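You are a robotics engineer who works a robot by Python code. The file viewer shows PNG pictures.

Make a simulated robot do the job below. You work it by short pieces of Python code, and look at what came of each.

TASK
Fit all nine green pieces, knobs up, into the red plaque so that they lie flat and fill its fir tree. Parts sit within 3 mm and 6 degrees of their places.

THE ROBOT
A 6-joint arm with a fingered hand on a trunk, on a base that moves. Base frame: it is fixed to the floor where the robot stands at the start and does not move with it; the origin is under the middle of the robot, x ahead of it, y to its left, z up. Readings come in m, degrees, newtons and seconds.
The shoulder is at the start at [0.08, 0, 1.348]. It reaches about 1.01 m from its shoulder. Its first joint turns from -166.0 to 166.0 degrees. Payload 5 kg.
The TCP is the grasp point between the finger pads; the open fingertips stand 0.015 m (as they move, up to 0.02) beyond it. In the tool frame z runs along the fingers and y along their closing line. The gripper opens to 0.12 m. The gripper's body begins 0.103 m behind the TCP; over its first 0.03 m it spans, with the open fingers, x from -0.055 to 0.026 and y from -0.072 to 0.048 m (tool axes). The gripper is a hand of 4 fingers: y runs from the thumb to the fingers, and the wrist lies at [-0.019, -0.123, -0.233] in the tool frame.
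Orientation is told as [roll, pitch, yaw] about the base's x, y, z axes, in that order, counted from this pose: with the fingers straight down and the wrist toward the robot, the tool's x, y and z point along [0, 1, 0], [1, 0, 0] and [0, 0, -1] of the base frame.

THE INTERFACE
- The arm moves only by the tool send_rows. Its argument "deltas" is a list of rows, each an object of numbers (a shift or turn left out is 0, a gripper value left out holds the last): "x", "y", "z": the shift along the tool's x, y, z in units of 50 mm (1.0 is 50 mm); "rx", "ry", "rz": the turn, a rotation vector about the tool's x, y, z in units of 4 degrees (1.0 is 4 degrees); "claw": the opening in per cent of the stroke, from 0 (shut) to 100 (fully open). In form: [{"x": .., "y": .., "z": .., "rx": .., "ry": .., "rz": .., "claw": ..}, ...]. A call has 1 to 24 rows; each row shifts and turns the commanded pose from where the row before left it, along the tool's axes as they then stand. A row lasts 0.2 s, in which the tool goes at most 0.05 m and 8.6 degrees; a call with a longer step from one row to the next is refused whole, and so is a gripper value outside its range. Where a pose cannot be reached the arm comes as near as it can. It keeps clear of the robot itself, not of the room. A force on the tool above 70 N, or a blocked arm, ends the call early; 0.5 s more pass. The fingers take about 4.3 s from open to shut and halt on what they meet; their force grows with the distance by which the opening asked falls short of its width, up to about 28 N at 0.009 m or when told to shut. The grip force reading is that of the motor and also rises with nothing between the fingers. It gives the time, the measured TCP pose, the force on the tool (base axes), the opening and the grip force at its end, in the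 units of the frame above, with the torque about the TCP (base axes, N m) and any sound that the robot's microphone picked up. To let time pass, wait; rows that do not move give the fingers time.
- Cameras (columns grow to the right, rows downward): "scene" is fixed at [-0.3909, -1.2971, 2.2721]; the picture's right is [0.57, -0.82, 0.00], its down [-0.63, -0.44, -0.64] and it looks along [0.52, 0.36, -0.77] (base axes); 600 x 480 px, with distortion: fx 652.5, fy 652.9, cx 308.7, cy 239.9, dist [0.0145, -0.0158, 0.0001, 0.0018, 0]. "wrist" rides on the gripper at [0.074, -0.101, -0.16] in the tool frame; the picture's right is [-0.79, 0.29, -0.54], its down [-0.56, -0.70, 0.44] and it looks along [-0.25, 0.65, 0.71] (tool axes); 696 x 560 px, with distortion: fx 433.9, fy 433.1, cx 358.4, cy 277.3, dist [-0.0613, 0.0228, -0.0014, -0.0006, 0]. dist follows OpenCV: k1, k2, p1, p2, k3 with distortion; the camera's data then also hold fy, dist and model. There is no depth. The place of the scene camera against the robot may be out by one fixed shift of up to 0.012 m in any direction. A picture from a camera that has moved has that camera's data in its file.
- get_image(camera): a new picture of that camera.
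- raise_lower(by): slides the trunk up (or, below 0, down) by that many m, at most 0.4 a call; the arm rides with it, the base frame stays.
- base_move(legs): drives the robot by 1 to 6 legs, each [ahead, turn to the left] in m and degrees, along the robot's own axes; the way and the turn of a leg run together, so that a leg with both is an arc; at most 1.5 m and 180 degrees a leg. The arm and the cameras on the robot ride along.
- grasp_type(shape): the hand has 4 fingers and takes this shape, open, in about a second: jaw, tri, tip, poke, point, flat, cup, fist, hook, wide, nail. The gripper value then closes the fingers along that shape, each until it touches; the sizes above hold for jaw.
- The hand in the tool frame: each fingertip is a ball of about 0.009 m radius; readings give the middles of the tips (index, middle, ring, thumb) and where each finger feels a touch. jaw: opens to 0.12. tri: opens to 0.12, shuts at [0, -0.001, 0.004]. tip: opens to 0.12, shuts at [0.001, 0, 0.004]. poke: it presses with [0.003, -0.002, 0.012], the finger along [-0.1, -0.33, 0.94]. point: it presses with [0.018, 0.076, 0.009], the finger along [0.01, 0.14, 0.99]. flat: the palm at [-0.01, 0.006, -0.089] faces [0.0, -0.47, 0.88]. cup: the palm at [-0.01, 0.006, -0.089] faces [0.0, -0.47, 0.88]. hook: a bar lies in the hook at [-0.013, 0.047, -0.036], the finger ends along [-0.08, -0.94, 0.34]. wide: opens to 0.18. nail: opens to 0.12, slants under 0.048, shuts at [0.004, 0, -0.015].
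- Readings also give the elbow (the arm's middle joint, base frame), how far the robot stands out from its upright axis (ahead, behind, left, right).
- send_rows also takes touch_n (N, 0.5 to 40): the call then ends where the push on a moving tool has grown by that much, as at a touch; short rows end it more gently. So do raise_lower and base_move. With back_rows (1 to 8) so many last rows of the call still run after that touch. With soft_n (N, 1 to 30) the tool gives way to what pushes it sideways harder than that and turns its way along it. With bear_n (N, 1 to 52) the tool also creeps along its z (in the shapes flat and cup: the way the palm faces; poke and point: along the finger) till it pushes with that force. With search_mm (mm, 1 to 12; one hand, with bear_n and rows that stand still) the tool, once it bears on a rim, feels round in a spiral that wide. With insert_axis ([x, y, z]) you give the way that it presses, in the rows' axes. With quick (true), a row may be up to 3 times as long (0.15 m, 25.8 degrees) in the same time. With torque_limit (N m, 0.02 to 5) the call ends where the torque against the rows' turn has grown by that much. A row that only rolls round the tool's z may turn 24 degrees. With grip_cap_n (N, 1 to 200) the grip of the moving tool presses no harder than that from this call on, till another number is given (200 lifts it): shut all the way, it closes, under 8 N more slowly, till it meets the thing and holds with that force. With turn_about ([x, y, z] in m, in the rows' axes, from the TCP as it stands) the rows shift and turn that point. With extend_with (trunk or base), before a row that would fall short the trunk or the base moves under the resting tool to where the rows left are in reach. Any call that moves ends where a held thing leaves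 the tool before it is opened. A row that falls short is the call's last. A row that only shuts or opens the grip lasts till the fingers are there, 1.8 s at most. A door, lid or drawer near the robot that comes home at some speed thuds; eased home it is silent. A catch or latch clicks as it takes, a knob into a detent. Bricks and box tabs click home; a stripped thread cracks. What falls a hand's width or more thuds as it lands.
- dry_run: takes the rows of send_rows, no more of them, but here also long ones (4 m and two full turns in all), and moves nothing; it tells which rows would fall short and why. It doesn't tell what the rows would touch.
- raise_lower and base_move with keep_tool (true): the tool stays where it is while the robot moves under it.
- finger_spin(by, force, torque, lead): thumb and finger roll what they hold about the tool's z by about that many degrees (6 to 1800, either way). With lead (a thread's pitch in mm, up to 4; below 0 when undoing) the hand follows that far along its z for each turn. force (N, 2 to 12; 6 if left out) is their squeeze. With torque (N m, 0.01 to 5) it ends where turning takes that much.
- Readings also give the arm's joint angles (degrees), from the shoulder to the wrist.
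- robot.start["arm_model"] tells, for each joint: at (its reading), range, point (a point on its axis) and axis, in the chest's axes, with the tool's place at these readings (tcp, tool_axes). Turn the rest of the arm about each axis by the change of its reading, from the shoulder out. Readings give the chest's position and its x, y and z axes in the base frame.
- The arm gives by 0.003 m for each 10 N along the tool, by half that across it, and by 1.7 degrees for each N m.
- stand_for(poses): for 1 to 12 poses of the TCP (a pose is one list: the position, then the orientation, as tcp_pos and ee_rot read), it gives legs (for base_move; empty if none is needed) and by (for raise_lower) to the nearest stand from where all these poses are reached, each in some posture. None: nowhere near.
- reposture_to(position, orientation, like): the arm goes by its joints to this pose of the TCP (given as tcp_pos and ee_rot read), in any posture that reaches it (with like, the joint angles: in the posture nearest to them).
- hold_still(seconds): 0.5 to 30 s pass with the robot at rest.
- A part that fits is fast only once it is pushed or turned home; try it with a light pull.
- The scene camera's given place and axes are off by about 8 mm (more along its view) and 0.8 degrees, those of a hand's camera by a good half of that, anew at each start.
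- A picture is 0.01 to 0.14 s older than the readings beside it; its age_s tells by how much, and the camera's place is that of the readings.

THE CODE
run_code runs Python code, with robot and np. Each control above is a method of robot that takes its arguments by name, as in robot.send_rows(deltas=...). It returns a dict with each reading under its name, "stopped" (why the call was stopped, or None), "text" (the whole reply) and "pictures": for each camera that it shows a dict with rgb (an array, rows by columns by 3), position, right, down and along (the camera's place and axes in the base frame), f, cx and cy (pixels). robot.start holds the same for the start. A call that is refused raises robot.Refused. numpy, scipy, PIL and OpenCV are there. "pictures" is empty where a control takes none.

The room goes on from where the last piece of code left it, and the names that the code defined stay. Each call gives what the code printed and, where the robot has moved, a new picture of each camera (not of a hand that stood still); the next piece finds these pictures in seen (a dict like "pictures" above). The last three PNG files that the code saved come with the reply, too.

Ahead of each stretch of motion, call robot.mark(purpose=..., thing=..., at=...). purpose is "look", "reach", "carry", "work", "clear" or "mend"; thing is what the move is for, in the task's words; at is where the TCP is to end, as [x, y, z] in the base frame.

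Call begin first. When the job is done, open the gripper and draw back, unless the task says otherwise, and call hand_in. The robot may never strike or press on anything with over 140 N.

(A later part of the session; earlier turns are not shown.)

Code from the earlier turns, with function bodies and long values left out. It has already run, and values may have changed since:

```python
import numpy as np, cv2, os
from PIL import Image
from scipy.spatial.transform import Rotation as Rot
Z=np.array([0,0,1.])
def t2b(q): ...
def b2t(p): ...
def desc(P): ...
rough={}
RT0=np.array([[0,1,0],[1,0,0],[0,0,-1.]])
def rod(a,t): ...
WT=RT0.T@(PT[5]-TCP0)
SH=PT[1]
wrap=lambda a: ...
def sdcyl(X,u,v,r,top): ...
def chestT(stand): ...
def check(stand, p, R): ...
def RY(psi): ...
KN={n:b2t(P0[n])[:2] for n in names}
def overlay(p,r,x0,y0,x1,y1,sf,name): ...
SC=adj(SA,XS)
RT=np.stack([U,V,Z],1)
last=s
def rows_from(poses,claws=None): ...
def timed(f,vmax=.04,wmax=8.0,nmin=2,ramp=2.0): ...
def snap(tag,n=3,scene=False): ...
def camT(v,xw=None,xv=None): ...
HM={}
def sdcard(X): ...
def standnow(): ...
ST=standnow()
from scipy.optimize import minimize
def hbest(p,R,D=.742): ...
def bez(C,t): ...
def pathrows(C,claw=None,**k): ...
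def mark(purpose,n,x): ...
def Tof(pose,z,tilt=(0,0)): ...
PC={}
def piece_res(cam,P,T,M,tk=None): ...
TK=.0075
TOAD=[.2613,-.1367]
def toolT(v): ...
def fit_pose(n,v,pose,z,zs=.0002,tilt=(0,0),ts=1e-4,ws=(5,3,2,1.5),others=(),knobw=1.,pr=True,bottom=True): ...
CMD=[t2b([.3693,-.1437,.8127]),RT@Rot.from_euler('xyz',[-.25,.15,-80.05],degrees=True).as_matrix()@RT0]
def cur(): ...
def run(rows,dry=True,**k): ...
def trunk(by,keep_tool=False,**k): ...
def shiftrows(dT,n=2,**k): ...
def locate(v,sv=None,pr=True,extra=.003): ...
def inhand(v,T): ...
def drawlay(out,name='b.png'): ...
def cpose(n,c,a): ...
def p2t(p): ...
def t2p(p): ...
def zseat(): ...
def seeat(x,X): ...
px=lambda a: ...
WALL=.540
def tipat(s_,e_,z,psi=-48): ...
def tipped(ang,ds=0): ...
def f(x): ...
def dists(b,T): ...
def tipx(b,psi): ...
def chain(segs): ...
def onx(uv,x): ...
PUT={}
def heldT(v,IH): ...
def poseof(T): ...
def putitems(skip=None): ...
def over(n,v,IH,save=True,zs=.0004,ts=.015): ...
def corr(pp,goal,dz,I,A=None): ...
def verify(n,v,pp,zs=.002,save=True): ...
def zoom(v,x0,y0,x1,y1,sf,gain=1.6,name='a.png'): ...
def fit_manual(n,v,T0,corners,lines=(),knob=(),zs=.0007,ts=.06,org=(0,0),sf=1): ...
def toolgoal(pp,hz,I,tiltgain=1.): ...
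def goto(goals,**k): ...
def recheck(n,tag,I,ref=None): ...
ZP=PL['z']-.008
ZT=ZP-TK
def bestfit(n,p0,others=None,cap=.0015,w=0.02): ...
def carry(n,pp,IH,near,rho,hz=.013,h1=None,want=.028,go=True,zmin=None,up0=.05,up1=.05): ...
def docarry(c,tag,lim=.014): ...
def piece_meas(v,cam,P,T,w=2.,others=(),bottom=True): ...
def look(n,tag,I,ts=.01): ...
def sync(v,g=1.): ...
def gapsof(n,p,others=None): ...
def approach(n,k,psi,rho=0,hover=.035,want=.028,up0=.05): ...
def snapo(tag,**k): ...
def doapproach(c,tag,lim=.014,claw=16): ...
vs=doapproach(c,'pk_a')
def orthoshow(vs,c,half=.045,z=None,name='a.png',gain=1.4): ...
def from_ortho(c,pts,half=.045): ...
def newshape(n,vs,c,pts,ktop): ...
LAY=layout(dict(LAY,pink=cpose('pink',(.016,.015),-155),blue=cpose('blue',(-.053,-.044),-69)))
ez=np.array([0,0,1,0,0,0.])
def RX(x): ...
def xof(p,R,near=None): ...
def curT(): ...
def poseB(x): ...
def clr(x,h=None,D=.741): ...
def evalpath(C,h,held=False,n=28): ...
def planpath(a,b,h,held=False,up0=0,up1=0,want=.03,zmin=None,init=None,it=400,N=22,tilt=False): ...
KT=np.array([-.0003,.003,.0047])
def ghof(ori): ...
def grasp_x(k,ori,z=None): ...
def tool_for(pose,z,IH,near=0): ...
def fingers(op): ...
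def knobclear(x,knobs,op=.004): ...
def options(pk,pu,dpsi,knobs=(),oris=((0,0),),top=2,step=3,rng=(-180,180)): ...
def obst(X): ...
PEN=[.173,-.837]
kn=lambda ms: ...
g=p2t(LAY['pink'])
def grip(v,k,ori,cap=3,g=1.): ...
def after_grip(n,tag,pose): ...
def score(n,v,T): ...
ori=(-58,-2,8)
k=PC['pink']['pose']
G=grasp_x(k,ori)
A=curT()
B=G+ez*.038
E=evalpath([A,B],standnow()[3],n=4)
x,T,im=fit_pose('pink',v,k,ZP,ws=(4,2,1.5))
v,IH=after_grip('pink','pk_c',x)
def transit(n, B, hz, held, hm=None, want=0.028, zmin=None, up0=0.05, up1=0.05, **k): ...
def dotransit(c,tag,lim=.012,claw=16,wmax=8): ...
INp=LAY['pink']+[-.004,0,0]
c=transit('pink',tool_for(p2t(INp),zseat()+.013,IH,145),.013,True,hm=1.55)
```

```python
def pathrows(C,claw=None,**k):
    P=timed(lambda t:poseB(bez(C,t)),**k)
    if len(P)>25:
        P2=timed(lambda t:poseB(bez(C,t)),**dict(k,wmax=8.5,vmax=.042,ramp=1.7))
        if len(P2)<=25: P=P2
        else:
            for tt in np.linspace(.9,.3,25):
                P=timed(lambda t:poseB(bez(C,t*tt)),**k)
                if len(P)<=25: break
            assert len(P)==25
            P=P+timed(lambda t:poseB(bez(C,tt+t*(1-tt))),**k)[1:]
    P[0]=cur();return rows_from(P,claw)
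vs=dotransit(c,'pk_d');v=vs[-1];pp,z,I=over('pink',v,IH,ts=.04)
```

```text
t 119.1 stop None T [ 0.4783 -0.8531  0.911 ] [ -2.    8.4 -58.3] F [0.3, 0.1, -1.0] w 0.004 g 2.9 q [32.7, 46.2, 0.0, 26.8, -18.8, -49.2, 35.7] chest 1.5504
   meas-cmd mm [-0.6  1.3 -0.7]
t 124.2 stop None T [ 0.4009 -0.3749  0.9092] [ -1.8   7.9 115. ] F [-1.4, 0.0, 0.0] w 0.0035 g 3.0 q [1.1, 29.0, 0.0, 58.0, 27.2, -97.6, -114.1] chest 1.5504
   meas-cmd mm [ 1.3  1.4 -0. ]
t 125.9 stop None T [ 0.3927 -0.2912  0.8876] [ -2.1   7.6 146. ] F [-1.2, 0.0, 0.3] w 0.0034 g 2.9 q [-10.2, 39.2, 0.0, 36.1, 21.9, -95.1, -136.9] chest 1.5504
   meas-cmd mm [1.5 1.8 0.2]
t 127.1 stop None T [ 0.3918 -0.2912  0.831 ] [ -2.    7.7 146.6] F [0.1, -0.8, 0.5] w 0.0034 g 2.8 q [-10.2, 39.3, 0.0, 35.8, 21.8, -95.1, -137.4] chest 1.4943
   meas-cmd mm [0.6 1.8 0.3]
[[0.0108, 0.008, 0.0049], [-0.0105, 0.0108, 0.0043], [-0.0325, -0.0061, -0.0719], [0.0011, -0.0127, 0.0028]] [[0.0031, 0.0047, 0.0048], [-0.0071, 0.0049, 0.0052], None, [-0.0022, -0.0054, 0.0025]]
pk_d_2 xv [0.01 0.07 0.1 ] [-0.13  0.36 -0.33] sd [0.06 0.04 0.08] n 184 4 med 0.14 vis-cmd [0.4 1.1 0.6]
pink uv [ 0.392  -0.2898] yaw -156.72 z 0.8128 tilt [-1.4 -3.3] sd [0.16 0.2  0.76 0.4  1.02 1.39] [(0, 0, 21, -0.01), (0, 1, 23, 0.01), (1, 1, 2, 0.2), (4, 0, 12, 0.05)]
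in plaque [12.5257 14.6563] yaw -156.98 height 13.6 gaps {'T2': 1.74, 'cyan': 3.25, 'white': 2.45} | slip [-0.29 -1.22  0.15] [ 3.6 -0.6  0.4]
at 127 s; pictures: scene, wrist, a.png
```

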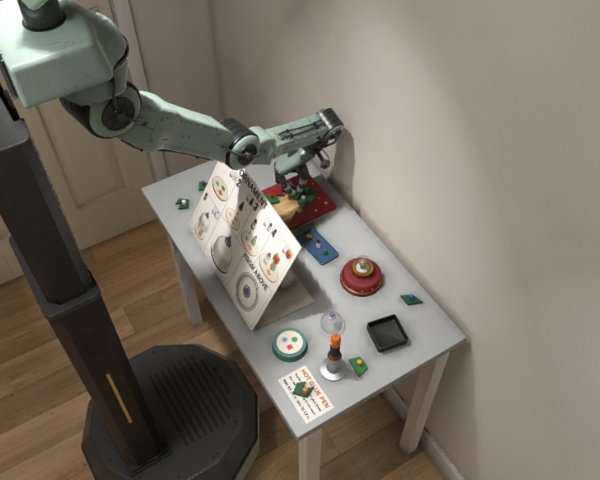

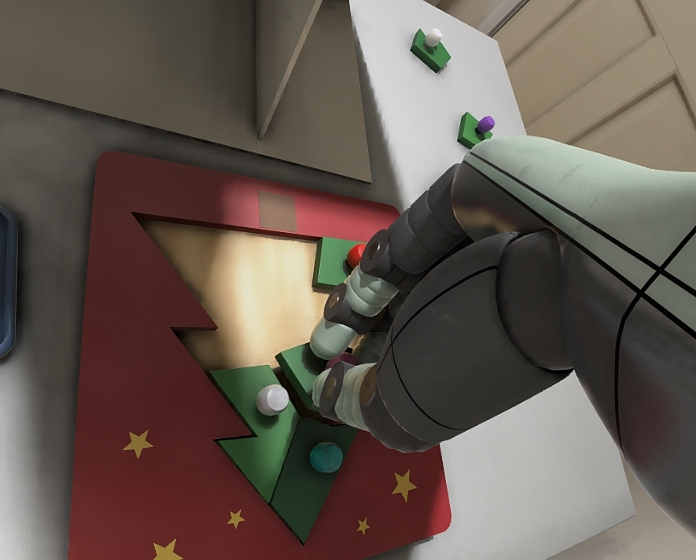

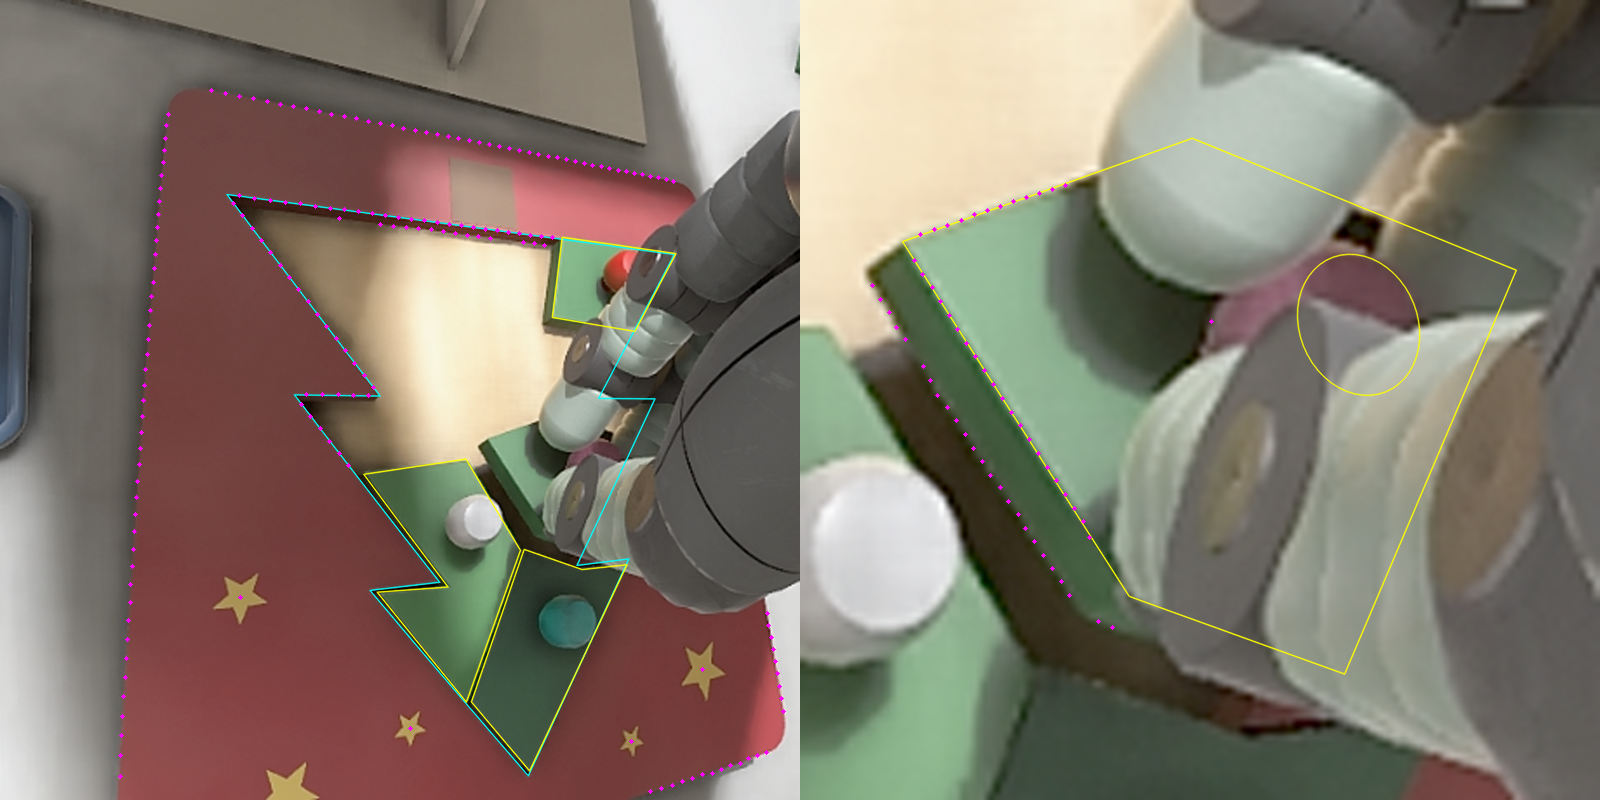

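```python
def toolgoal(pp,hz,I,level=1.):
    Rn=RT.T@CMD[1]@I[0];tl=np.cross(Z,Rn[:,2])[:2]*(1-level);T=Tof(p2t(pp),zseat()+hz,tl);R=T[0]@I[0].T;return t2b(T[1]+T[0][:,2]*[1,1,0]*TK/2-R@I[1]),RT@R
for m in('white','cyan'): verify(m,v,PUT[m])
pp,z,I=over('pink',v,I,ts=.01);sync(v,.8)
goto([(toolgoal(INp,.009,I,.2),.004),(toolgoal(INp,.0012,I,.2),.004),(toolgoal(LAY['pink']+[.001,.0002,0],.0006,I,.2),.0025)],touch_n=4);v,pp,z,I=look('pink','pk_e',I,.04)
```

```text
pk_d_2 xv [0.01 0.07 0.1 ] [-0.13  0.36 -0.33] sd [0.06 0.04 0.08] n 184 4 med 0.14 vis-cmd [0.4 1.1 0.6]
white uv [ 0.4023 -0.3194] yaw -132.81 z 0.7992 tilt [-0. -0.] sd [0.04 0.05 0.09 0.1  0.01 0.01] [(0, 0, 30, -0.01), (1, 0, 15, 0.65), (2, 0, 30, 0.03), (3, 0, 33, 1.21), (4, 0, 15, -0.05), (5, 0, 23, 0.22)]
white sits at [ 22.7064 -14.993 ] yaw -133.07 {'T8': 0.82, 'T9': 0.65, 'T10': 0.14, 'cyan': 0.54} vs nominal [0.4 0.3] -1.4
pk_d_2 xv [0.01 0.07 0.1 ] [-0.13  0.36 -0.33] sd [0.06 0.04 0.08] n 184 4 med 0.14 vis-cmd [0.4 1.1 0.6]
cyan uv [ 0.43  -0.295] yaw 177.34 z 0.7993 tilt [ 0. -0.] sd [0.05 0.07 0.14 0.1  0.01 0.01] [(0, 0, 5, 1.03), (1, 0, 15, 0.44), (2, 0, 26, 1.25), (3, 0, 19, 0.06), (4, 0, 42, 0.21)]
cyan sits at [50.515   9.3462] yaw 177.07 {'T0': 0.73, 'T1': 0.99, 'T10': 0.6, 'white': 0.34} vs nominal [ 0.3 -0.1] -0.4
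pk_d_2 xv [0.01 0.07 0.1 ] [-0.13  0.36 -0.33] sd [0.06 0.04 0.08] n 184 4 med 0.14 vis-cmd [0.4 1.1 0.6]
pink uv [ 0.392  -0.2898] yaw -156.80 z 0.8128 tilt [-1.5 -3.5] sd [0.13 0.18 0.43 0.39 0.49 0.53] [(0, 0, 21, -0.0), (0, 1, 23, -0.01), (1, 1, 3, 0.19), (4, 0, 12, 0.05)]
in plaque [12.5544 14.6367] yaw -157.07 height 13.6 gaps {'T2': 1.7, 'cyan': 3.28, 'white': 2.08} | slip [-0.   -0.04 -0.03] [ 0.2 -0.1  0.1]
t 129.6 stop None T [ 0.3958 -0.2897  0.8188] [ -2.    7.1 146.6] F [-0.4, 0.3, 0.4] w 0.0034 g 3.2 q [-10.1, 44.0, 0.0, 24.0, 22.0, -89.0, -140.1] chest 1.4943
   meas-cmd mm [0.7 2.6 0.6]
[[0.0047, 0.0052, 0.0057], [-0.0068, 0.0056, 0.0053], None, [-0.0022, -0.0051, 0.0028]]
pk_e xv [-0.02  0.04 -0.02] [-0.1   0.04 -0.06] sd [0.06 0.03 0.07] n 181 3 med 0.15 vis-cmd [-0.5  1.1 -0. ]
pink uv [ 0.394  -0.2891] yaw -156.99 z 0.7997 tilt [ 0.6 -1. ] sd [0.15 0.2  0.76 0.2  1.48 1.46] [(0, 0, 20, 0.01), (0, 1, 5, -0.2), (1, 1, 2, -0.13), (4, 0, 12, 0.0)]
in plaque [14.4692 15.3452] yaw -157.26 height 0.6 gaps {'T1': 3.32, 'T2': -0.06, 'cyan': 1.74, 'white': 1.83} | slip [ 0.47  0.75 -0.1 ] [-2.7 -0.3  0.3]
at 130 s; pictures: scene, wrist, a.png
```

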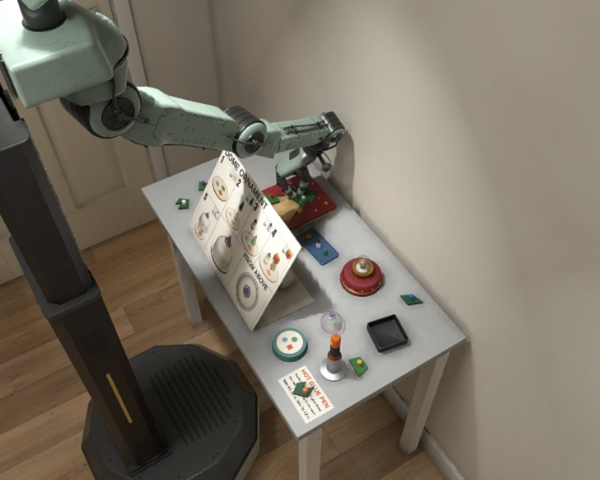

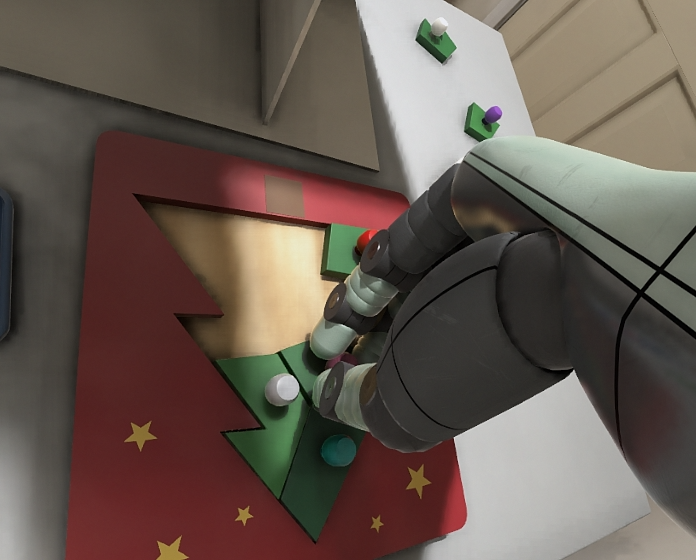

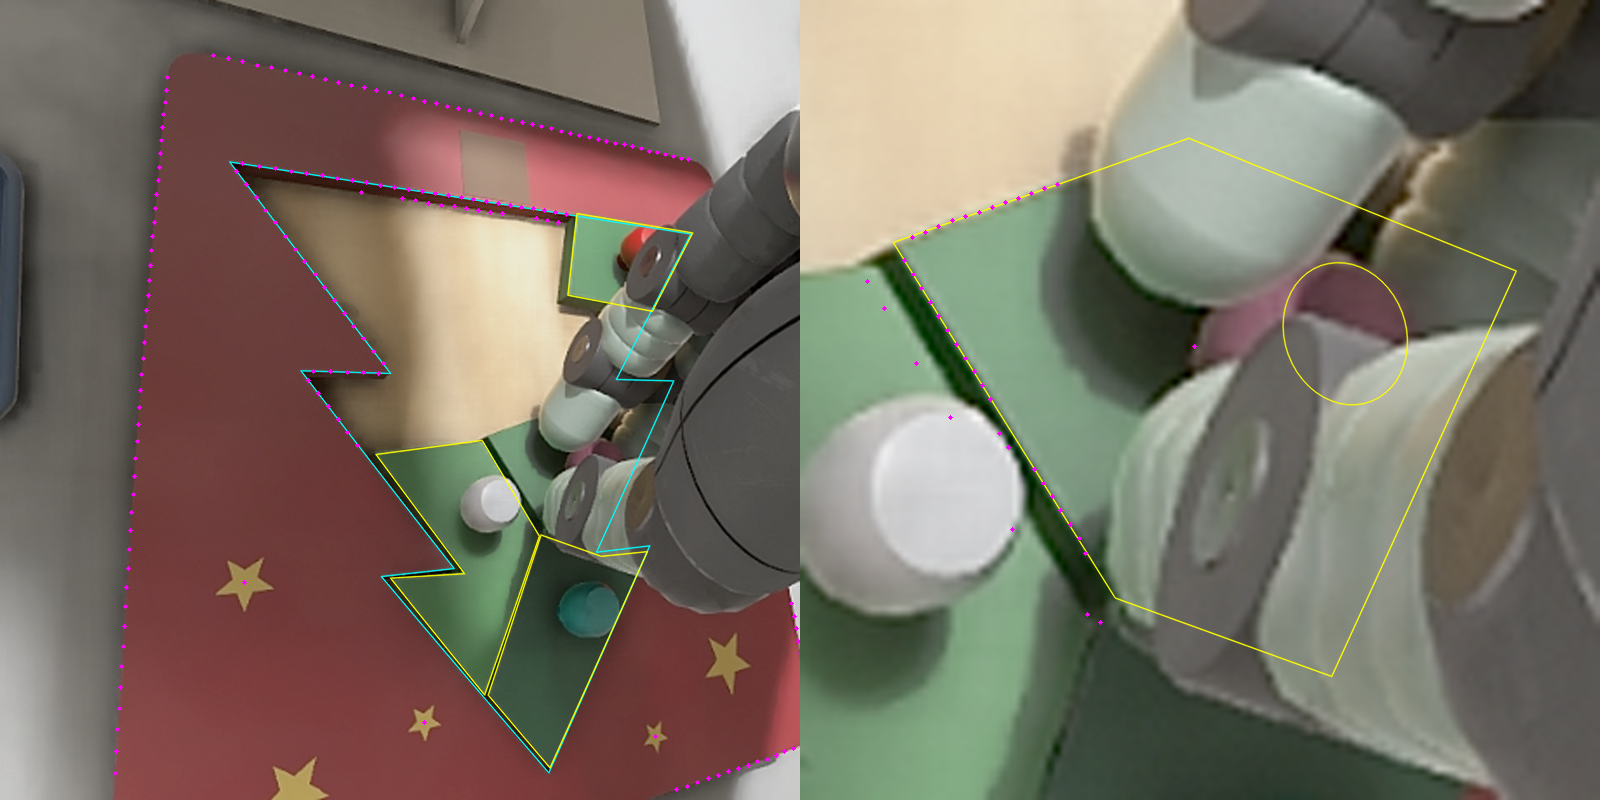

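```python
run(shiftrows([.002,-.0018,0],2),touch_n=4);v,pp,z,I=look('pink','pk_f',I,.04)
assert z-zseat()<.0015
mark('clear','pink',curT()+ez*.04);run([dict(claw=8)],dry=False);print(last['fingertips'],last.get('touch'));PUT['pink']=pp
g=p2t(LAY['blue']);options(PC['blue']['pose'],g,np.degrees(g[2]),kn(['red','pink','white']),[(0,0),(-4,0),(0,4)],top=2,step=2,rng=(-80,-40))
```

```text
t 130.3 stop None T [ 0.3978 -0.2923  0.8181] [ -2.    7.1 146.5] F [-1.3, 1.3, 0.1] w 0.0034 g 3.1 q [-9.9, 45.3, 0.0, 21.4, 21.9, -87.8, -140.8] chest 1.4943
   meas-cmd mm [ 0.7  1.8 -0.1]
[[0.0057, 0.0054, 0.0058], [-0.0077, 0.0053, 0.0053], None, [-0.0021, -0.0045, 0.0034]]
pk_f xv [ 0.   -0.   -0.14] [1.99 0.62 0.47] sd [0.06 0.04 0.08] n 187 3 med 0.22 vis-cmd [0.3 1.3 0.1]
pink uv [ 0.3963 -0.2915] yaw -156.91 z 0.7999 tilt [-0.4 -1. ] sd [0.15 0.2  0.74 0.2  1.36 1.43] [(0, 0, 19, 0.03), (0, 1, 9, -0.04), (1, 1, 1, 0.39), (4, 0, 13, 0.01)]
in plaque [16.8095 12.9232] yaw -157.18 height 0.7 gaps {'T1': 0.98, 'T2': 0.57, 'cyan': -1.33, 'white': -1.44} | slip [ 0.95 -0.13 -0.04] [ 0.6  0.9 -0.2]
t 131.5 stop None T [ 0.3983 -0.2924  0.8179] [ -2.1   7.2 146.5] F [0.8, 0.2, 1.2] w 0.0069 g 0.1 q [-9.9, 45.3, 0.0, 21.4, 21.9, -87.8, -140.8] chest 1.4943
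   meas-cmd mm [ 1.2  1.7 -0.3]
[[0.0117, 0.0107, 0.006], [-0.011, 0.0135, 0.0057], [-0.0325, -0.0061, -0.0719], [0.0, -0.0152, 0.0037]] None
(25, (0, 0), -66, -135, (0.0247, 'music', 1.525, 29), (0.0329, 'card', 1.527, 13), 20.0)
(25, (0, 0), -48, -117, (0.0247, 'music', 1.543, 29), (0.0326, 'card', 1.555, 21), 20.0)
(24, (-4, 0), -62, -131, (0.0237, 'wall', 1.519, 29), (0.037, 'card', 1.525, 13), 20.0)
(24, (-4, 0), -60, -129, (0.0245, 'music', 1.522, 29), (0.0374, 'card', 1.528, 14), 20.0)
(29, (0, 4), -62, -131, (0.0286, 'wall', 1.523, 29), (0.0304, 'card', 1.555, 16), 20.0)
(29, (0, 4), -60, -129, (0.0291, 'music', 1.525, 29), (0.0308, 'card', 1.555, 18), 20.0)
at 132 s; pictures: scene, wrist, a.png
```

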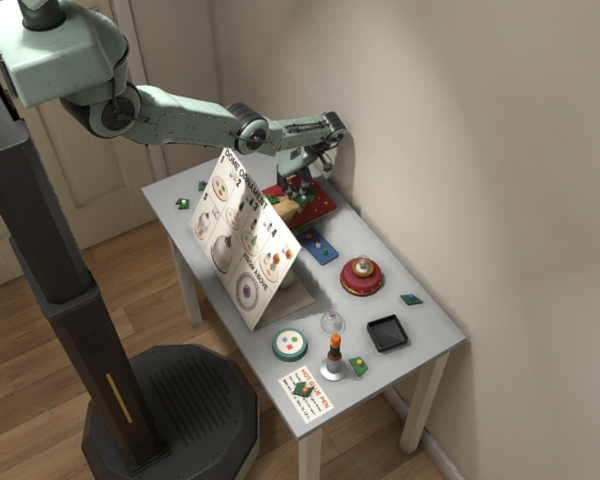

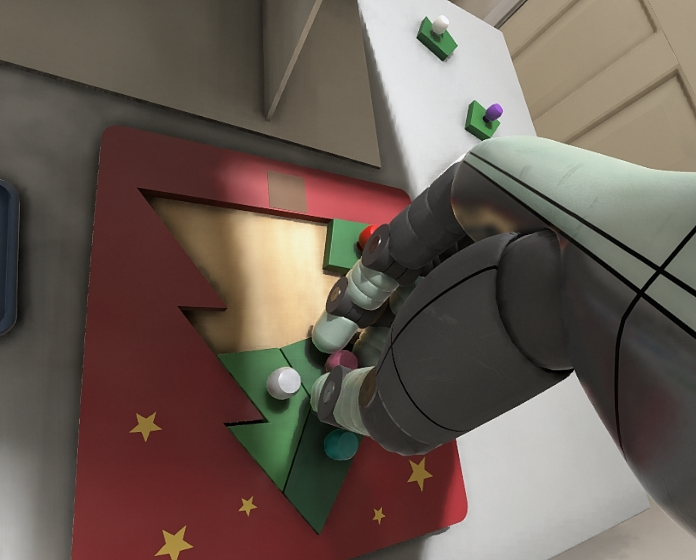

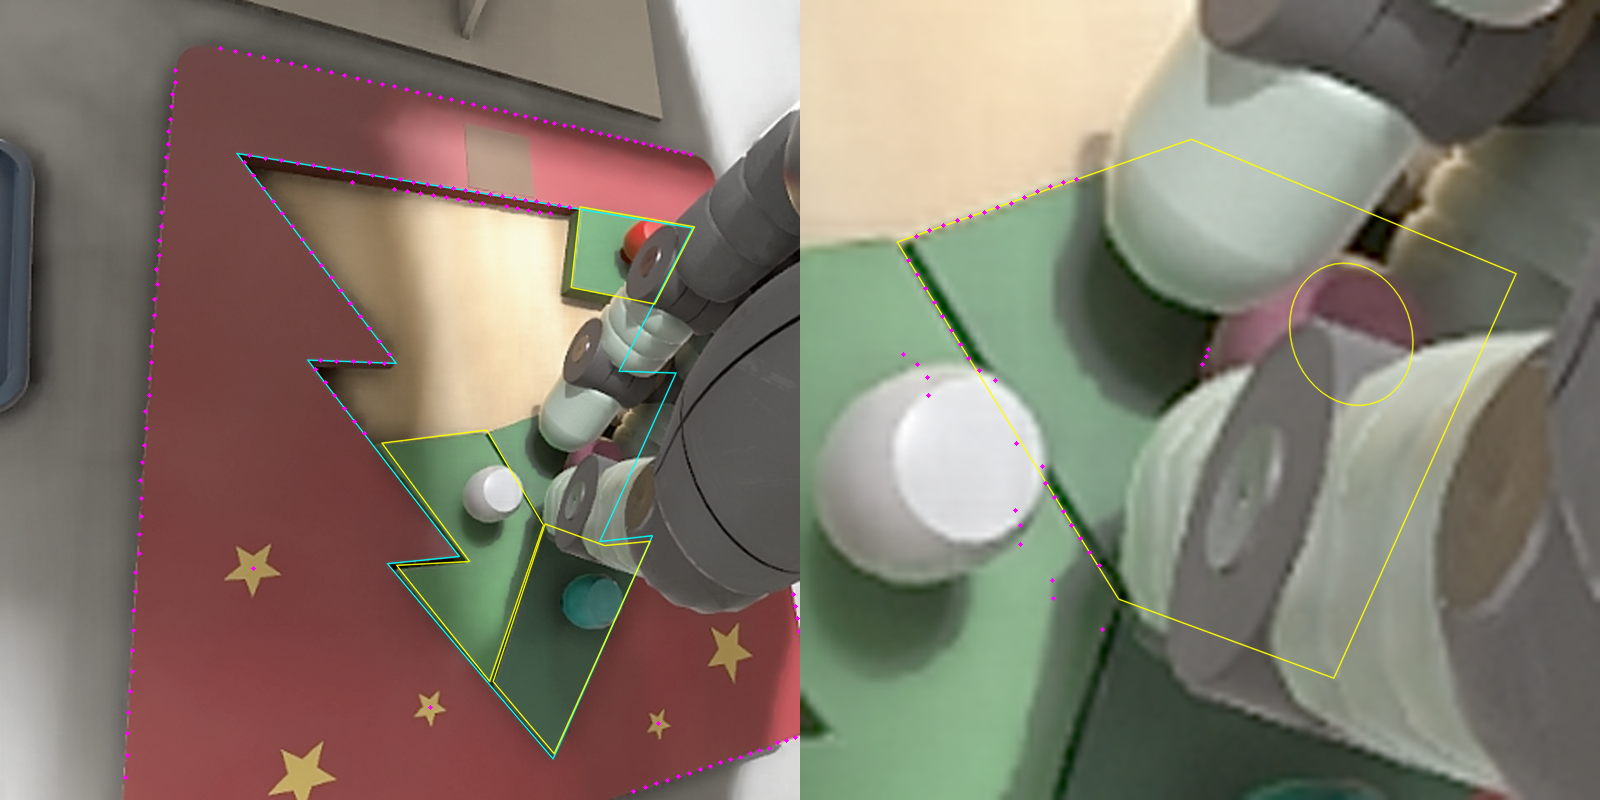

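```python
import inspect
print({k:(v*[1000,1000,57.3]).round(1) for k,v in LAY.items()})
print({k:(np.array(v)*[1000,1000,57.3]).round(1) for k,v in PUT.items()})
print({k:(np.array(v)*1000).round(0).tolist() for k,v in rough.items()})
print(PC['blue'].keys(),PC['blue']['pose'],KN)
print(curT())
```

```text
{'cyan': array([ 50.2,   9.4, 177.5]), 'white': array([  22.3,  -15.3, -131.7]), 'red': array([-52.1,  41.5, 112.4]), 'pink': array([  14.9,   14. , -156.7]), 'blue': array([-51.5, -40.7, -69.7])}
{'red': array([-52.9,  43.1, 112.1]), 'cyan': array([ 50.5,   9.3, 177.1]), 'white': array([  22.7,  -15. , -133.1]), 'pink': array([  16.8,   12.9, -157.2])}
{'red': [[466.0, -151.0], [427.0, -134.0], [407.0, -163.0], [432.0, -175.0]], 'cyan': [[382.0, -135.0], [347.0, -119.0], [328.0, -138.0], [375.0, -172.0], [376.0, -152.0]], 'purple': [[166.0, -68.0], [148.0, -104.0], [162.0, -112.0], [187.0, -87.0]], 'cream': [[105.0, -120.0], [83.0, -101.0], [66.0, -116.0], [79.0, -123.0], [63.0, -142.0], [88.0, -155.0]], 'white': [[477.0, -479.0], [441.0, -471.0], [456.0, -459.0], [422.0, -453.0], [430.0, -494.0], [456.0, -501.0]], 'blue': [[472.0, -761.0], [445.0, -749.0], [444.0, -784.0], [482.0, -799.0]], 'pink': [[488.0, -835.0], [461.0, -838.0], [446.0, -851.0], [466.0, -882.0], [484.0, -860.0]], 'yellow': [[244.0, -847.0], [215.0, -839.0], [211.0, -892.0], [243.0, -884.0]], 'orange': [[90.0, -835.0], [70.0, -826.0], [48.0, -845.0], [74.0, -872.0], [99.0, -857.0], [77.0, -851.0]]}
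dict_keys(['P', 'pose', 'z']) [ 0.4678 -0.7752  0.    ] {'red': array([ 0.4387, -0.1548]), 'cyan': array([ 0.3635, -0.1408]), 'purple': array([ 0.1732, -0.0952]), 'cream': array([ 0.0856, -0.1382]), 'white': array([ 0.4495, -0.4779]), 'blue': array([ 0.4647, -0.7758]), 'pink': array([ 0.4753, -0.8572]), 'yellow': array([ 0.2323, -0.8657]), 'orange': array([ 0.0762, -0.8581])}
[  0.3971  -0.2941   0.8182 147.1093  -1.9468   6.91  ]
at 132 s; pictures: none, as the robot has not moved
```

```python
n='blue';k=PC[n]['pose'][:2];pu=p2t(LAY[n]);dpsi=np.degrees(wrap(pu[2]))
print(pu,dpsi)
options(k,pu[:2],dpsi,kn(['red','cyan','white','pink']),oris=((0,0),),top=8,step=2,rng=(-80,-36))
drawlay(LAY)
```

```text
[ 0.3283 -0.3454 -1.2118] -69.43001263070829
(25, (0, 0), -66, -135, (0.0247, 'music', 1.525, 29), (0.0329, 'card', 1.527, 13), 20.0)
(25, (0, 0), -48, -117, (0.0247, 'music', 1.543, 29), (0.0326, 'card', 1.555, 21), 20.0)
(25, (0, 0), -46, -115, (0.0248, 'wall', 1.544, 29), (0.0282, 'card', 1.555, 20), 20.0)
(24, (0, 0), -64, -133, (0.0244, 'music', 1.528, 29), (0.0331, 'card', 1.53, 14), 20.0)
(24, (0, 0), -62, -131, (0.0242, 'music', 1.53, 29), (0.0334, 'card', 1.533, 15), 20.0)
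(24, (0, 0), -60, -129, (0.024, 'music', 1.533, 29), (0.0338, 'card', 1.536, 16), 20.0)
(24, (0, 0), -58, -127, (0.0239, 'music', 1.535, 29), (0.0342, 'card', 1.539, 17), 20.0)
(24, (0, 0), -56, -125, (0.0239, 'music', 1.537, 29), (0.0347, 'card', 1.542, 17), 20.0)
at 132 s; pictures: b.png
```

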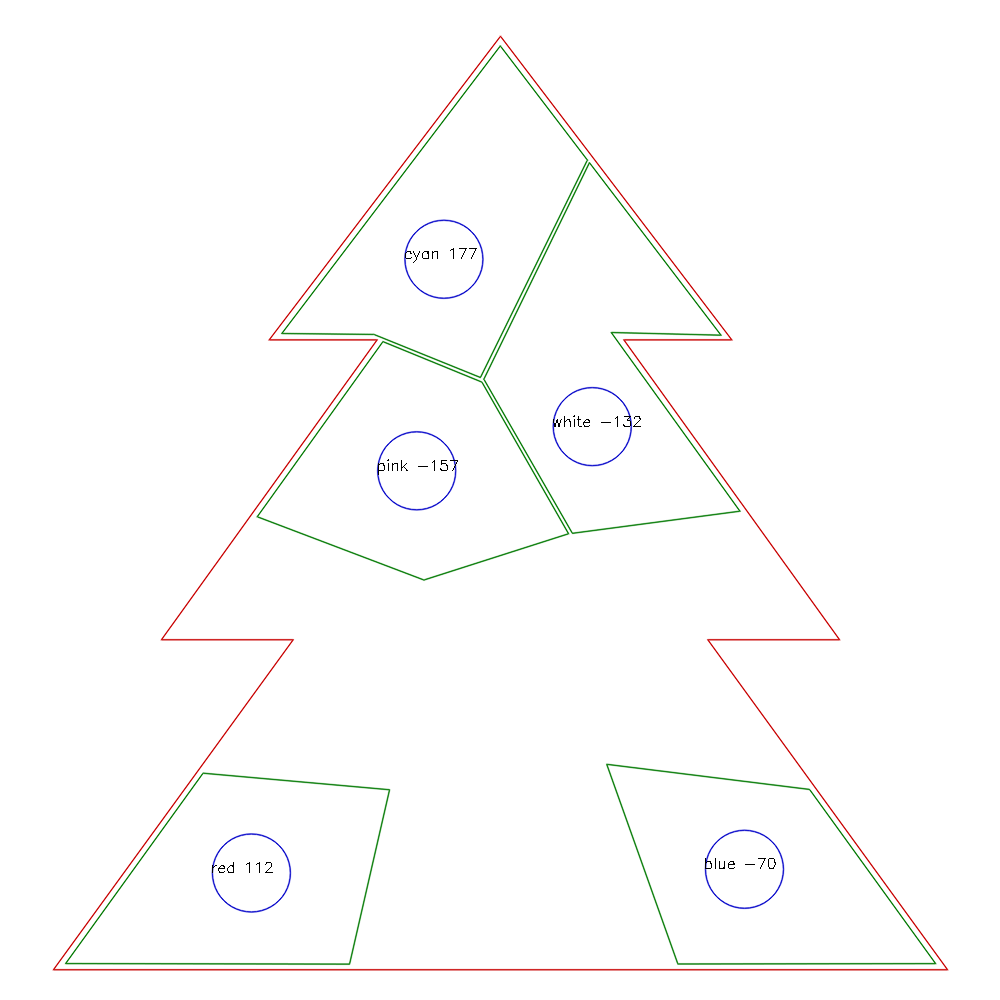

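```python
ori=(294,0,0);G=grasp_x(k,ori);c=transit(n,G+ez*.035,.035,False,hm=1.555)
```

```text
[  0.4668  -0.7723   0.8416 294.       0.       0.    ] h 1.4943 -> 1.555 -> 1.5239460705827519 (0.0247, 'music', 1.524, 29) (0.0249, 'wall', 1.524, 44)
path: clear 14 mm (at 0.00), joint margin -7, Dmax 0.7491, zmax 0.933, q7 jump 354
[[  0.397  -0.294   0.879 147.109  -1.947   6.91 ]
 [  0.364  -0.324   0.868 159.609  -1.703   6.046]
 [  0.348  -0.385   0.875 208.541  -1.46    5.182]
 [  0.347  -0.465   0.893 276.527  -1.217   4.319]
 [  0.357  -0.554   0.913 346.187  -0.973   3.455]
 [  0.378  -0.64    0.929 400.143  -0.73    2.591]
 [  0.404  -0.713   0.932 421.017  -0.487   1.727]
 [  0.435  -0.761   0.916 391.429  -0.243   0.864]
 [  0.467  -0.772   0.873 294.      0.      0.   ]] 55
at 132 s; pictures: none, as the robot has not moved
```

```python
print(last['joints'] if 'joints' in last else last.keys())
for psi in(-66,-48):
    x=grasp_x(k,(psi,0,0));print(np.degrees(check((*ST[:3],hbest(x[:3],RX(x))),x[:3],RX(x))[0]).round(0))
    x=grasp_x(pu,(psi+dpsi,0,0),zseat());print(np.degrees(check((*ST[:3],hbest(x[:3],RX(x))),x[:3],RX(x))[0]).round(0))
ori=(-66,0,0);G=grasp_x(k,ori);c=transit(n,G+ez*.035,.035,False,hm=1.555)
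```

```text
dict_keys(['stopped', 'text', 't', 'tcp_pos', 'ee_rot', 'contact_force', 'mean force', 'torque', 'width', 'gripper_force', 'shape', 'fingertips', 'joint angles', 'elbow', "joints allow a turn about the tool's z of", 'trunk travel left (down, up)', 'robot x, y, heading', 'stands out', 'chest position', 'chest axes', 'pictures'])
[ 24.  36.   0.  30. -38. -43.  67.]
[ -20.   36.    0.   30.  -14. -100.  159.]
[ 28.  34.   0.  30. -26. -31.  41.]
[-24.  33.   0.  31. -21. -94. 147.]
[  0.4668  -0.7723   0.8416 -66.       0.       0.    ] h 1.4943 -> 1.555 -> 1.523946070582752 (0.0247, 'music', 1.524, 29) (0.0249, 'wall', 1.524, 44)
path: clear 14 mm (at 0.00), joint margin 18, Dmax 0.7491, zmax 0.931, q7 jump 5
[[  0.397  -0.294   0.879 147.109  -1.947   6.91 ]
 [  0.403  -0.357   0.886 118.24   -1.703   6.046]
 [  0.411  -0.42    0.899  90.334  -1.46    5.182]
 [  0.42   -0.482   0.913  63.23   -1.217   4.319]
 [  0.43   -0.543   0.925  36.764  -0.973   3.455]
 [  0.44   -0.603   0.931  10.771  -0.73    2.591]
 [  0.45   -0.661   0.927 -14.912  -0.487   1.727]
 [  0.459  -0.718   0.908 -40.447  -0.243   0.864]
 [  0.467  -0.772   0.873 -66.      0.      0.   ]] 30
at 132 s; pictures: none, as the robot has not moved
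```

```python
print(c['E'][:8,2])
mark('clear','pink',curT()+ez*.06)
trunk(1.555-standnow()[3]);v=snapo('pk_done',scene=True)
ims=[verify(m,v,PUT[m]) for m in('pink','white','cyan')]
Image.fromarray(np.hstack([cv2.resize(i,(600,600)) for i in ims])).save('a.png')
```

```text
[0.7491 0.7458 0.7424 0.7389 0.7354 0.7318 0.7282 0.7245]
t 133.0 stop None T [ 0.3979 -0.2911  0.8774] [ -2.    7.1 146.5] F [-0.1, 0.3, -0.6] w 0.0078 g 0.1 q [-9.8, 46.9, 0.0, 17.5, 22.0, -86.0, -141.6] chest 1.5556
   meas-cmd mm [ 0.8  3.1 -1.5]
pk_done xv [ 0.05  0.08 -0.02] [0.73 0.   0.23] sd [0.12 0.11 0.11] n 210 4 med 0.21 vis-cmd [ 0.4  0.9 -0.5]
pk_done xv [ 0.05  0.08 -0.02] [0.73 0.   0.23] sd [0.12 0.11 0.11] n 210 4 med 0.21 vis-cmd [ 0.4  0.9 -0.5]
pink uv [ 0.396  -0.2908] yaw -156.78 z 0.7992 tilt [0. 0.] sd [0.05 0.09 0.24 0.1  0.01 0.01] [(0, 0, 15, 0.93), (1, 0, 14, 0.94), (2, 0, 13, 0.29), (3, 0, 24, 0.13), (4, 0, 21, 0.12)]
pink sits at [16.4937 13.6574] yaw -157.05 {'T1': 0.92, 'T2': 0.21, 'cyan': -0.73, 'white': -0.7} vs nominal [ 1.5 -0.3] -0.3
pk_done xv [ 0.05  0.08 -0.02] [0.73 0.   0.23] sd [0.12 0.11 0.11] n 209 4 med 0.21 vis-cmd [ 0.4  0.9 -0.5]
white uv [ 0.4028 -0.32  ] yaw -131.50 z 0.7993 tilt [ 0. -0.] sd [0.06 0.06 0.12 0.1  0.01 0.01] [(0, 0, 30, 0.12), (1, 0, 15, 1.46), (2, 0, 30, 0.1), (3, 0, 33, 1.35), (4, 0, 17, 1.01), (5, 0, 23, 0.45)]
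white sits at [ 23.1535 -15.5397] yaw -131.76 {'T8': 0.29, 'T9': 1.64, 'T10': 0.23, 'cyan': 0.3, 'pink': 0.1} vs nominal [ 0.8 -0.2] -0.1
pk_done xv [ 0.05  0.08 -0.02] [ 0.72 -0.    0.23] sd [0.12 0.11 0.11] n 210 4 med 0.22 vis-cmd [ 0.4  0.9 -0.5]
cyan uv [ 0.431  -0.2951] yaw 177.75 z 0.7992 tilt [ 0. -0.] sd [0.06 0.06 0.15 0.1  0.01 0.01] [(0, 0, 2, 1.1), (1, 0, 15, 0.81), (2, 0, 30, 0.06), (3, 0, 19, -0.01), (4, 0, 41, 0.05)]
cyan sits at [51.4965  9.2281] yaw 177.48 {'T0': 0.32, 'T1': 1.91, 'T10': 0.04, 'white': 0.8, 'pink': 0.19} vs nominal [ 1.3 -0.2] 0.0
at 133 s; pictures: scene, wrist, a.png
```

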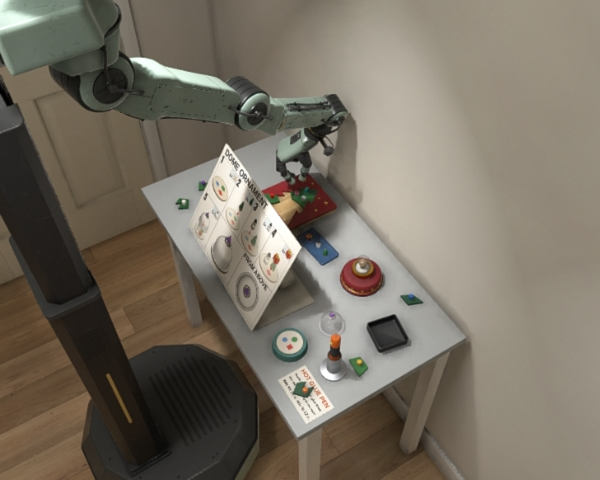

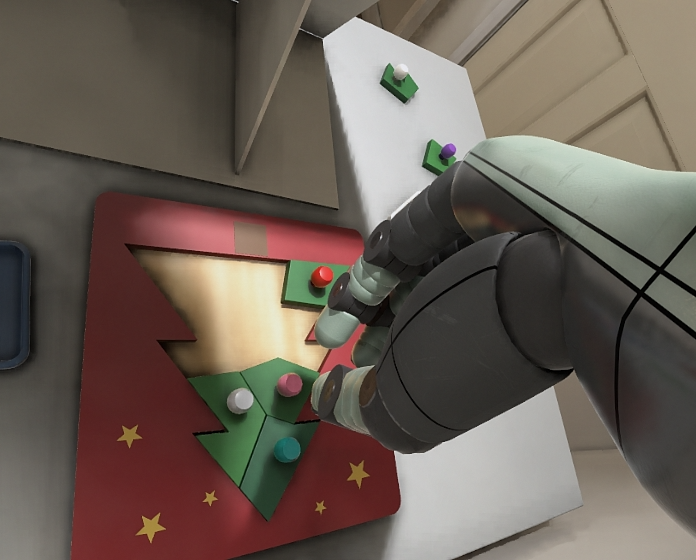

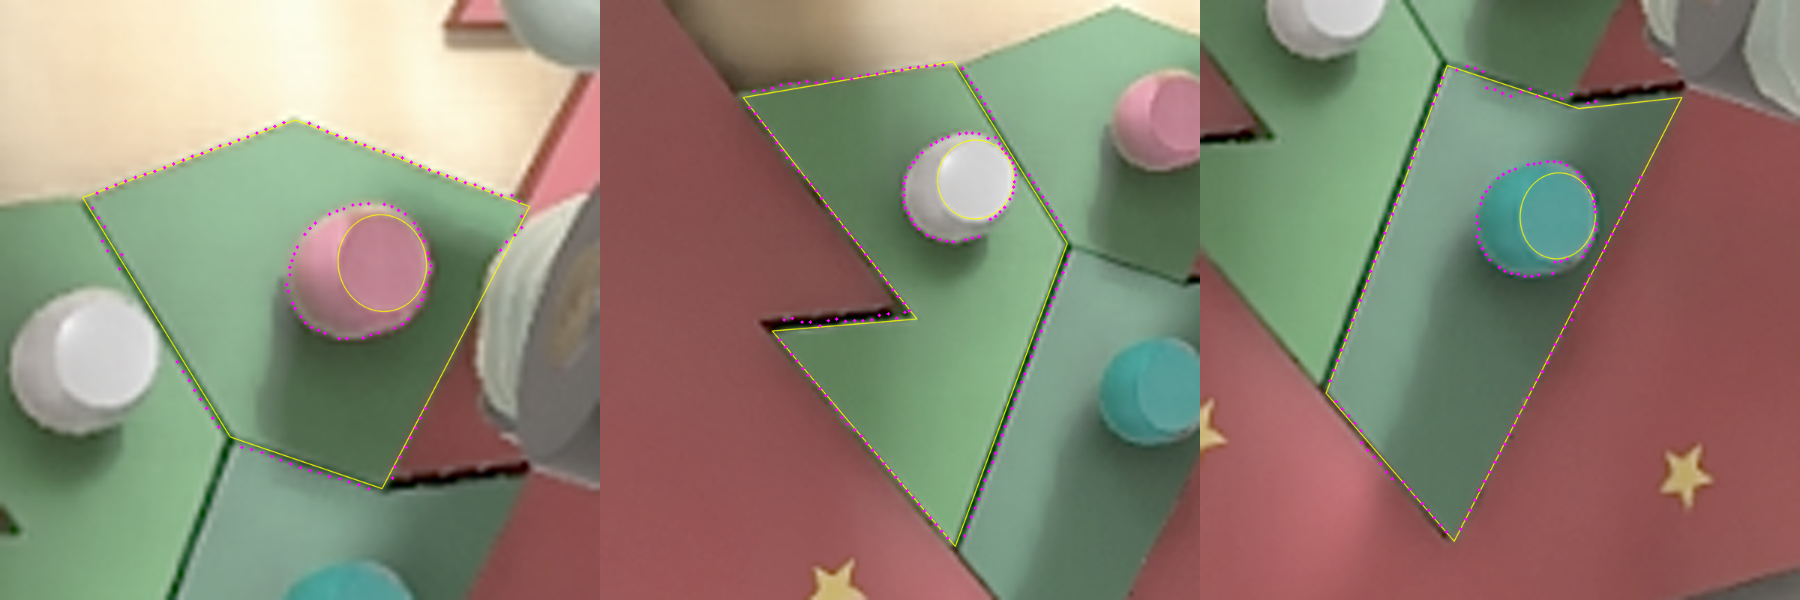

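```python
src=inspect.getsource(dotransit).replace("c['E'][:,2].max()<.747","c['E'][3:,2].max()<.747");exec(src)
n='blue';c=transit(n,G+ez*.035,.035,False,hm=1.555,up0=0)
vs=dotransit(c,'bl')
x,T,im=fit_pose(n,vs[-1],PC[n]['pose'],ZP);Image.fromarray(im).save('a.png')
```

```text
[  0.4668  -0.7723   0.8416 -66.       0.       0.    ] h 1.5556 -> 1.5556 -> 1.523946070582752 (0.0247, 'music', 1.524, 29) (0.0249, 'wall', 1.524, 44)
path: clear 14 mm (at 0.00), joint margin 17, Dmax 0.7495, zmax 0.931, q7 jump 5
[[  0.397  -0.294   0.879 147.109  -1.947   6.91 ]
 [  0.403  -0.357   0.886 118.336  -1.703   6.046]
 [  0.411  -0.42    0.899  90.519  -1.46    5.182]
 [  0.42   -0.482   0.913  63.485  -1.217   4.319]
 [  0.43   -0.543   0.925  37.061  -0.973   3.455]
 [  0.44   -0.603   0.931  11.073  -0.73    2.591]
 [  0.45   -0.661   0.926 -14.651  -0.487   1.727]
 [  0.459  -0.718   0.909 -40.284  -0.243   0.864]
 [  0.467  -0.772   0.873 -66.      0.      0.   ]] 30
t 138.2 stop None T [ 0.4559 -0.6939  0.9173] [ -0.4   1.6 -30.1] F [-0.2, 0.2, 0.6] w 0.0172 g 0.0 q [24.3, 18.1, 0.0, 73.9, -5.4, -56.8, 8.9] chest 1.5554
   meas-cmd mm [ 0.4  1.4 -0.3]
t 140.0 stop None T [ 0.4659 -0.7722  0.8728] [ -0.1   0.1 -66.4] F [-0.1, -0.5, -0.2] w 0.0172 g 0.1 q [23.7, 30.4, 0.0, 45.7, -32.0, -52.6, 58.7] chest 1.5554
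   meas-cmd mm [-1.   0.1 -0.4]
bl_1 xv [0. 0. 0.] [0. 0. 0.] sd [0.6 0.6 0.6] n 0 0 med 0.00 vis-cmd [-1.8 -0.7  0.1]
t 141.0 stop None T [ 0.4655 -0.7714  0.8418] [ -0.2   0.  -66.3] F [-0.3, -0.4, -0.1] w 0.0172 g 0.0 q [23.7, 30.3, 0.0, 46.1, -32.0, -52.8, 58.5] chest 1.5243
   meas-cmd mm [-1.3  0.9  0.2]
bl_2 xv [0. 0. 0.] [0. 0. 0.] sd [0.6 0.6 0.6] n 0 0 med 0.00 vis-cmd [-1.4  0.2  0.2]
[[0.0109, 0.0199, 0.005], [-0.0109, 0.0198, 0.0051], [-0.0331, -0.0078, -0.0649], [0.0002, -0.02, 0.0035]] None
blue uv [ 0.4692 -0.7754] yaw 0.77 z 0.7897 tilt [ 0. -0.] sd [0.08 0.11 0.15 0.19 0.01 0.01] [(0, 0, 28, -0.01), (0, 1, 28, 0.04), (1, 0, 12, 0.04), (2, 0, 20, -0.04), (3, 1, 19, 0.76)]
at 141 s; pictures: scene, wrist, a.png
```

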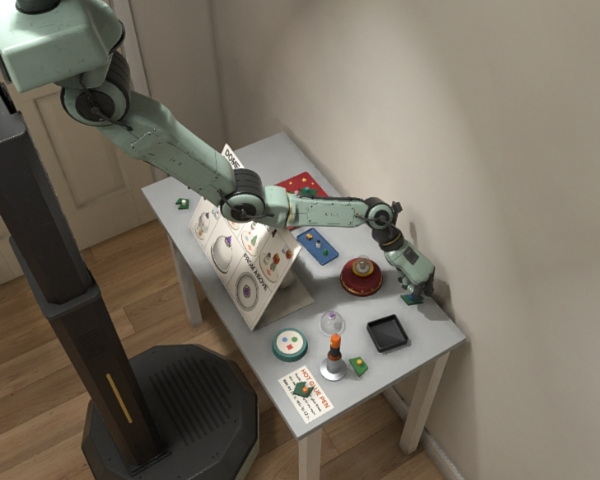

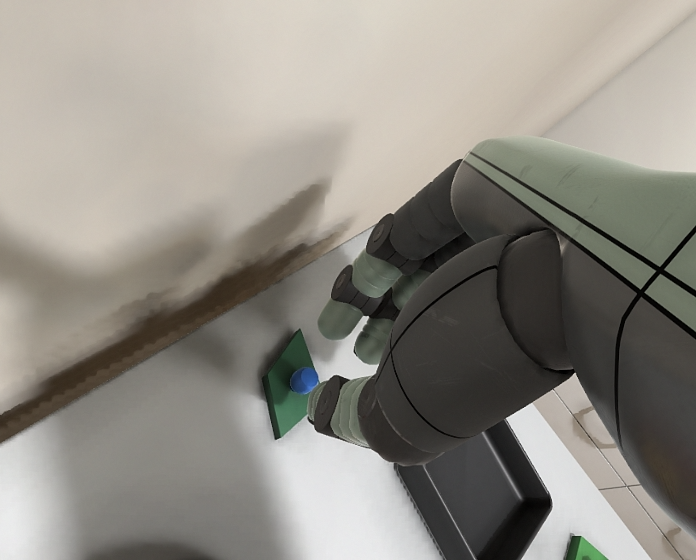

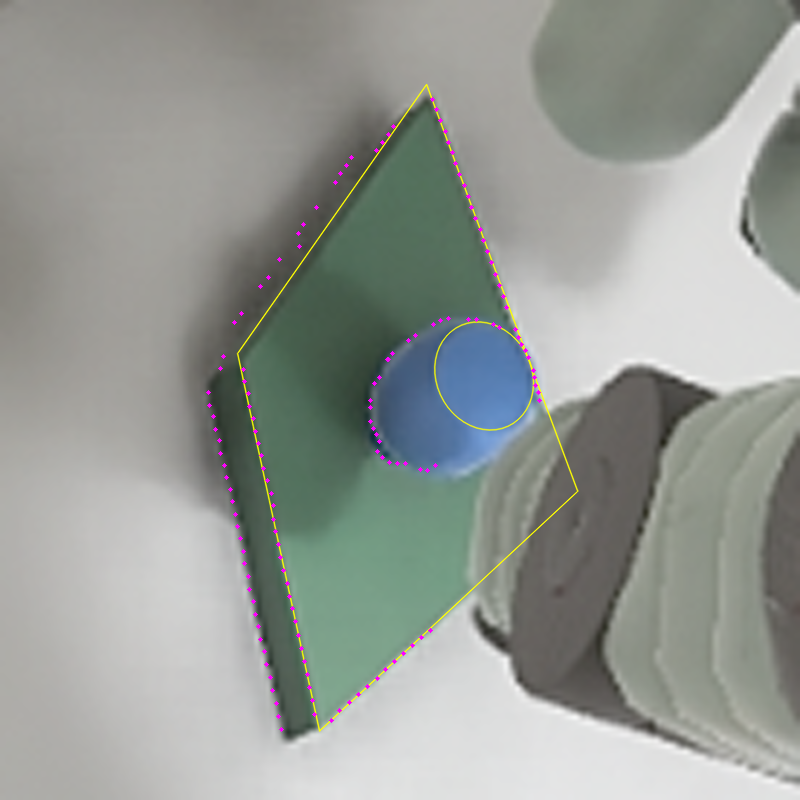

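```python
orthoshow(vs,PC[n]['pose'][:2],gain=1.8)
Pold=PC[n]['P'].copy();poseold=PC[n]['pose'].copy();print(desc(Pold))
```

```text
<133> 34.1 <63> 35.3 <110> 42.9 <54> 35.8
at 141 s; pictures: a.png
```

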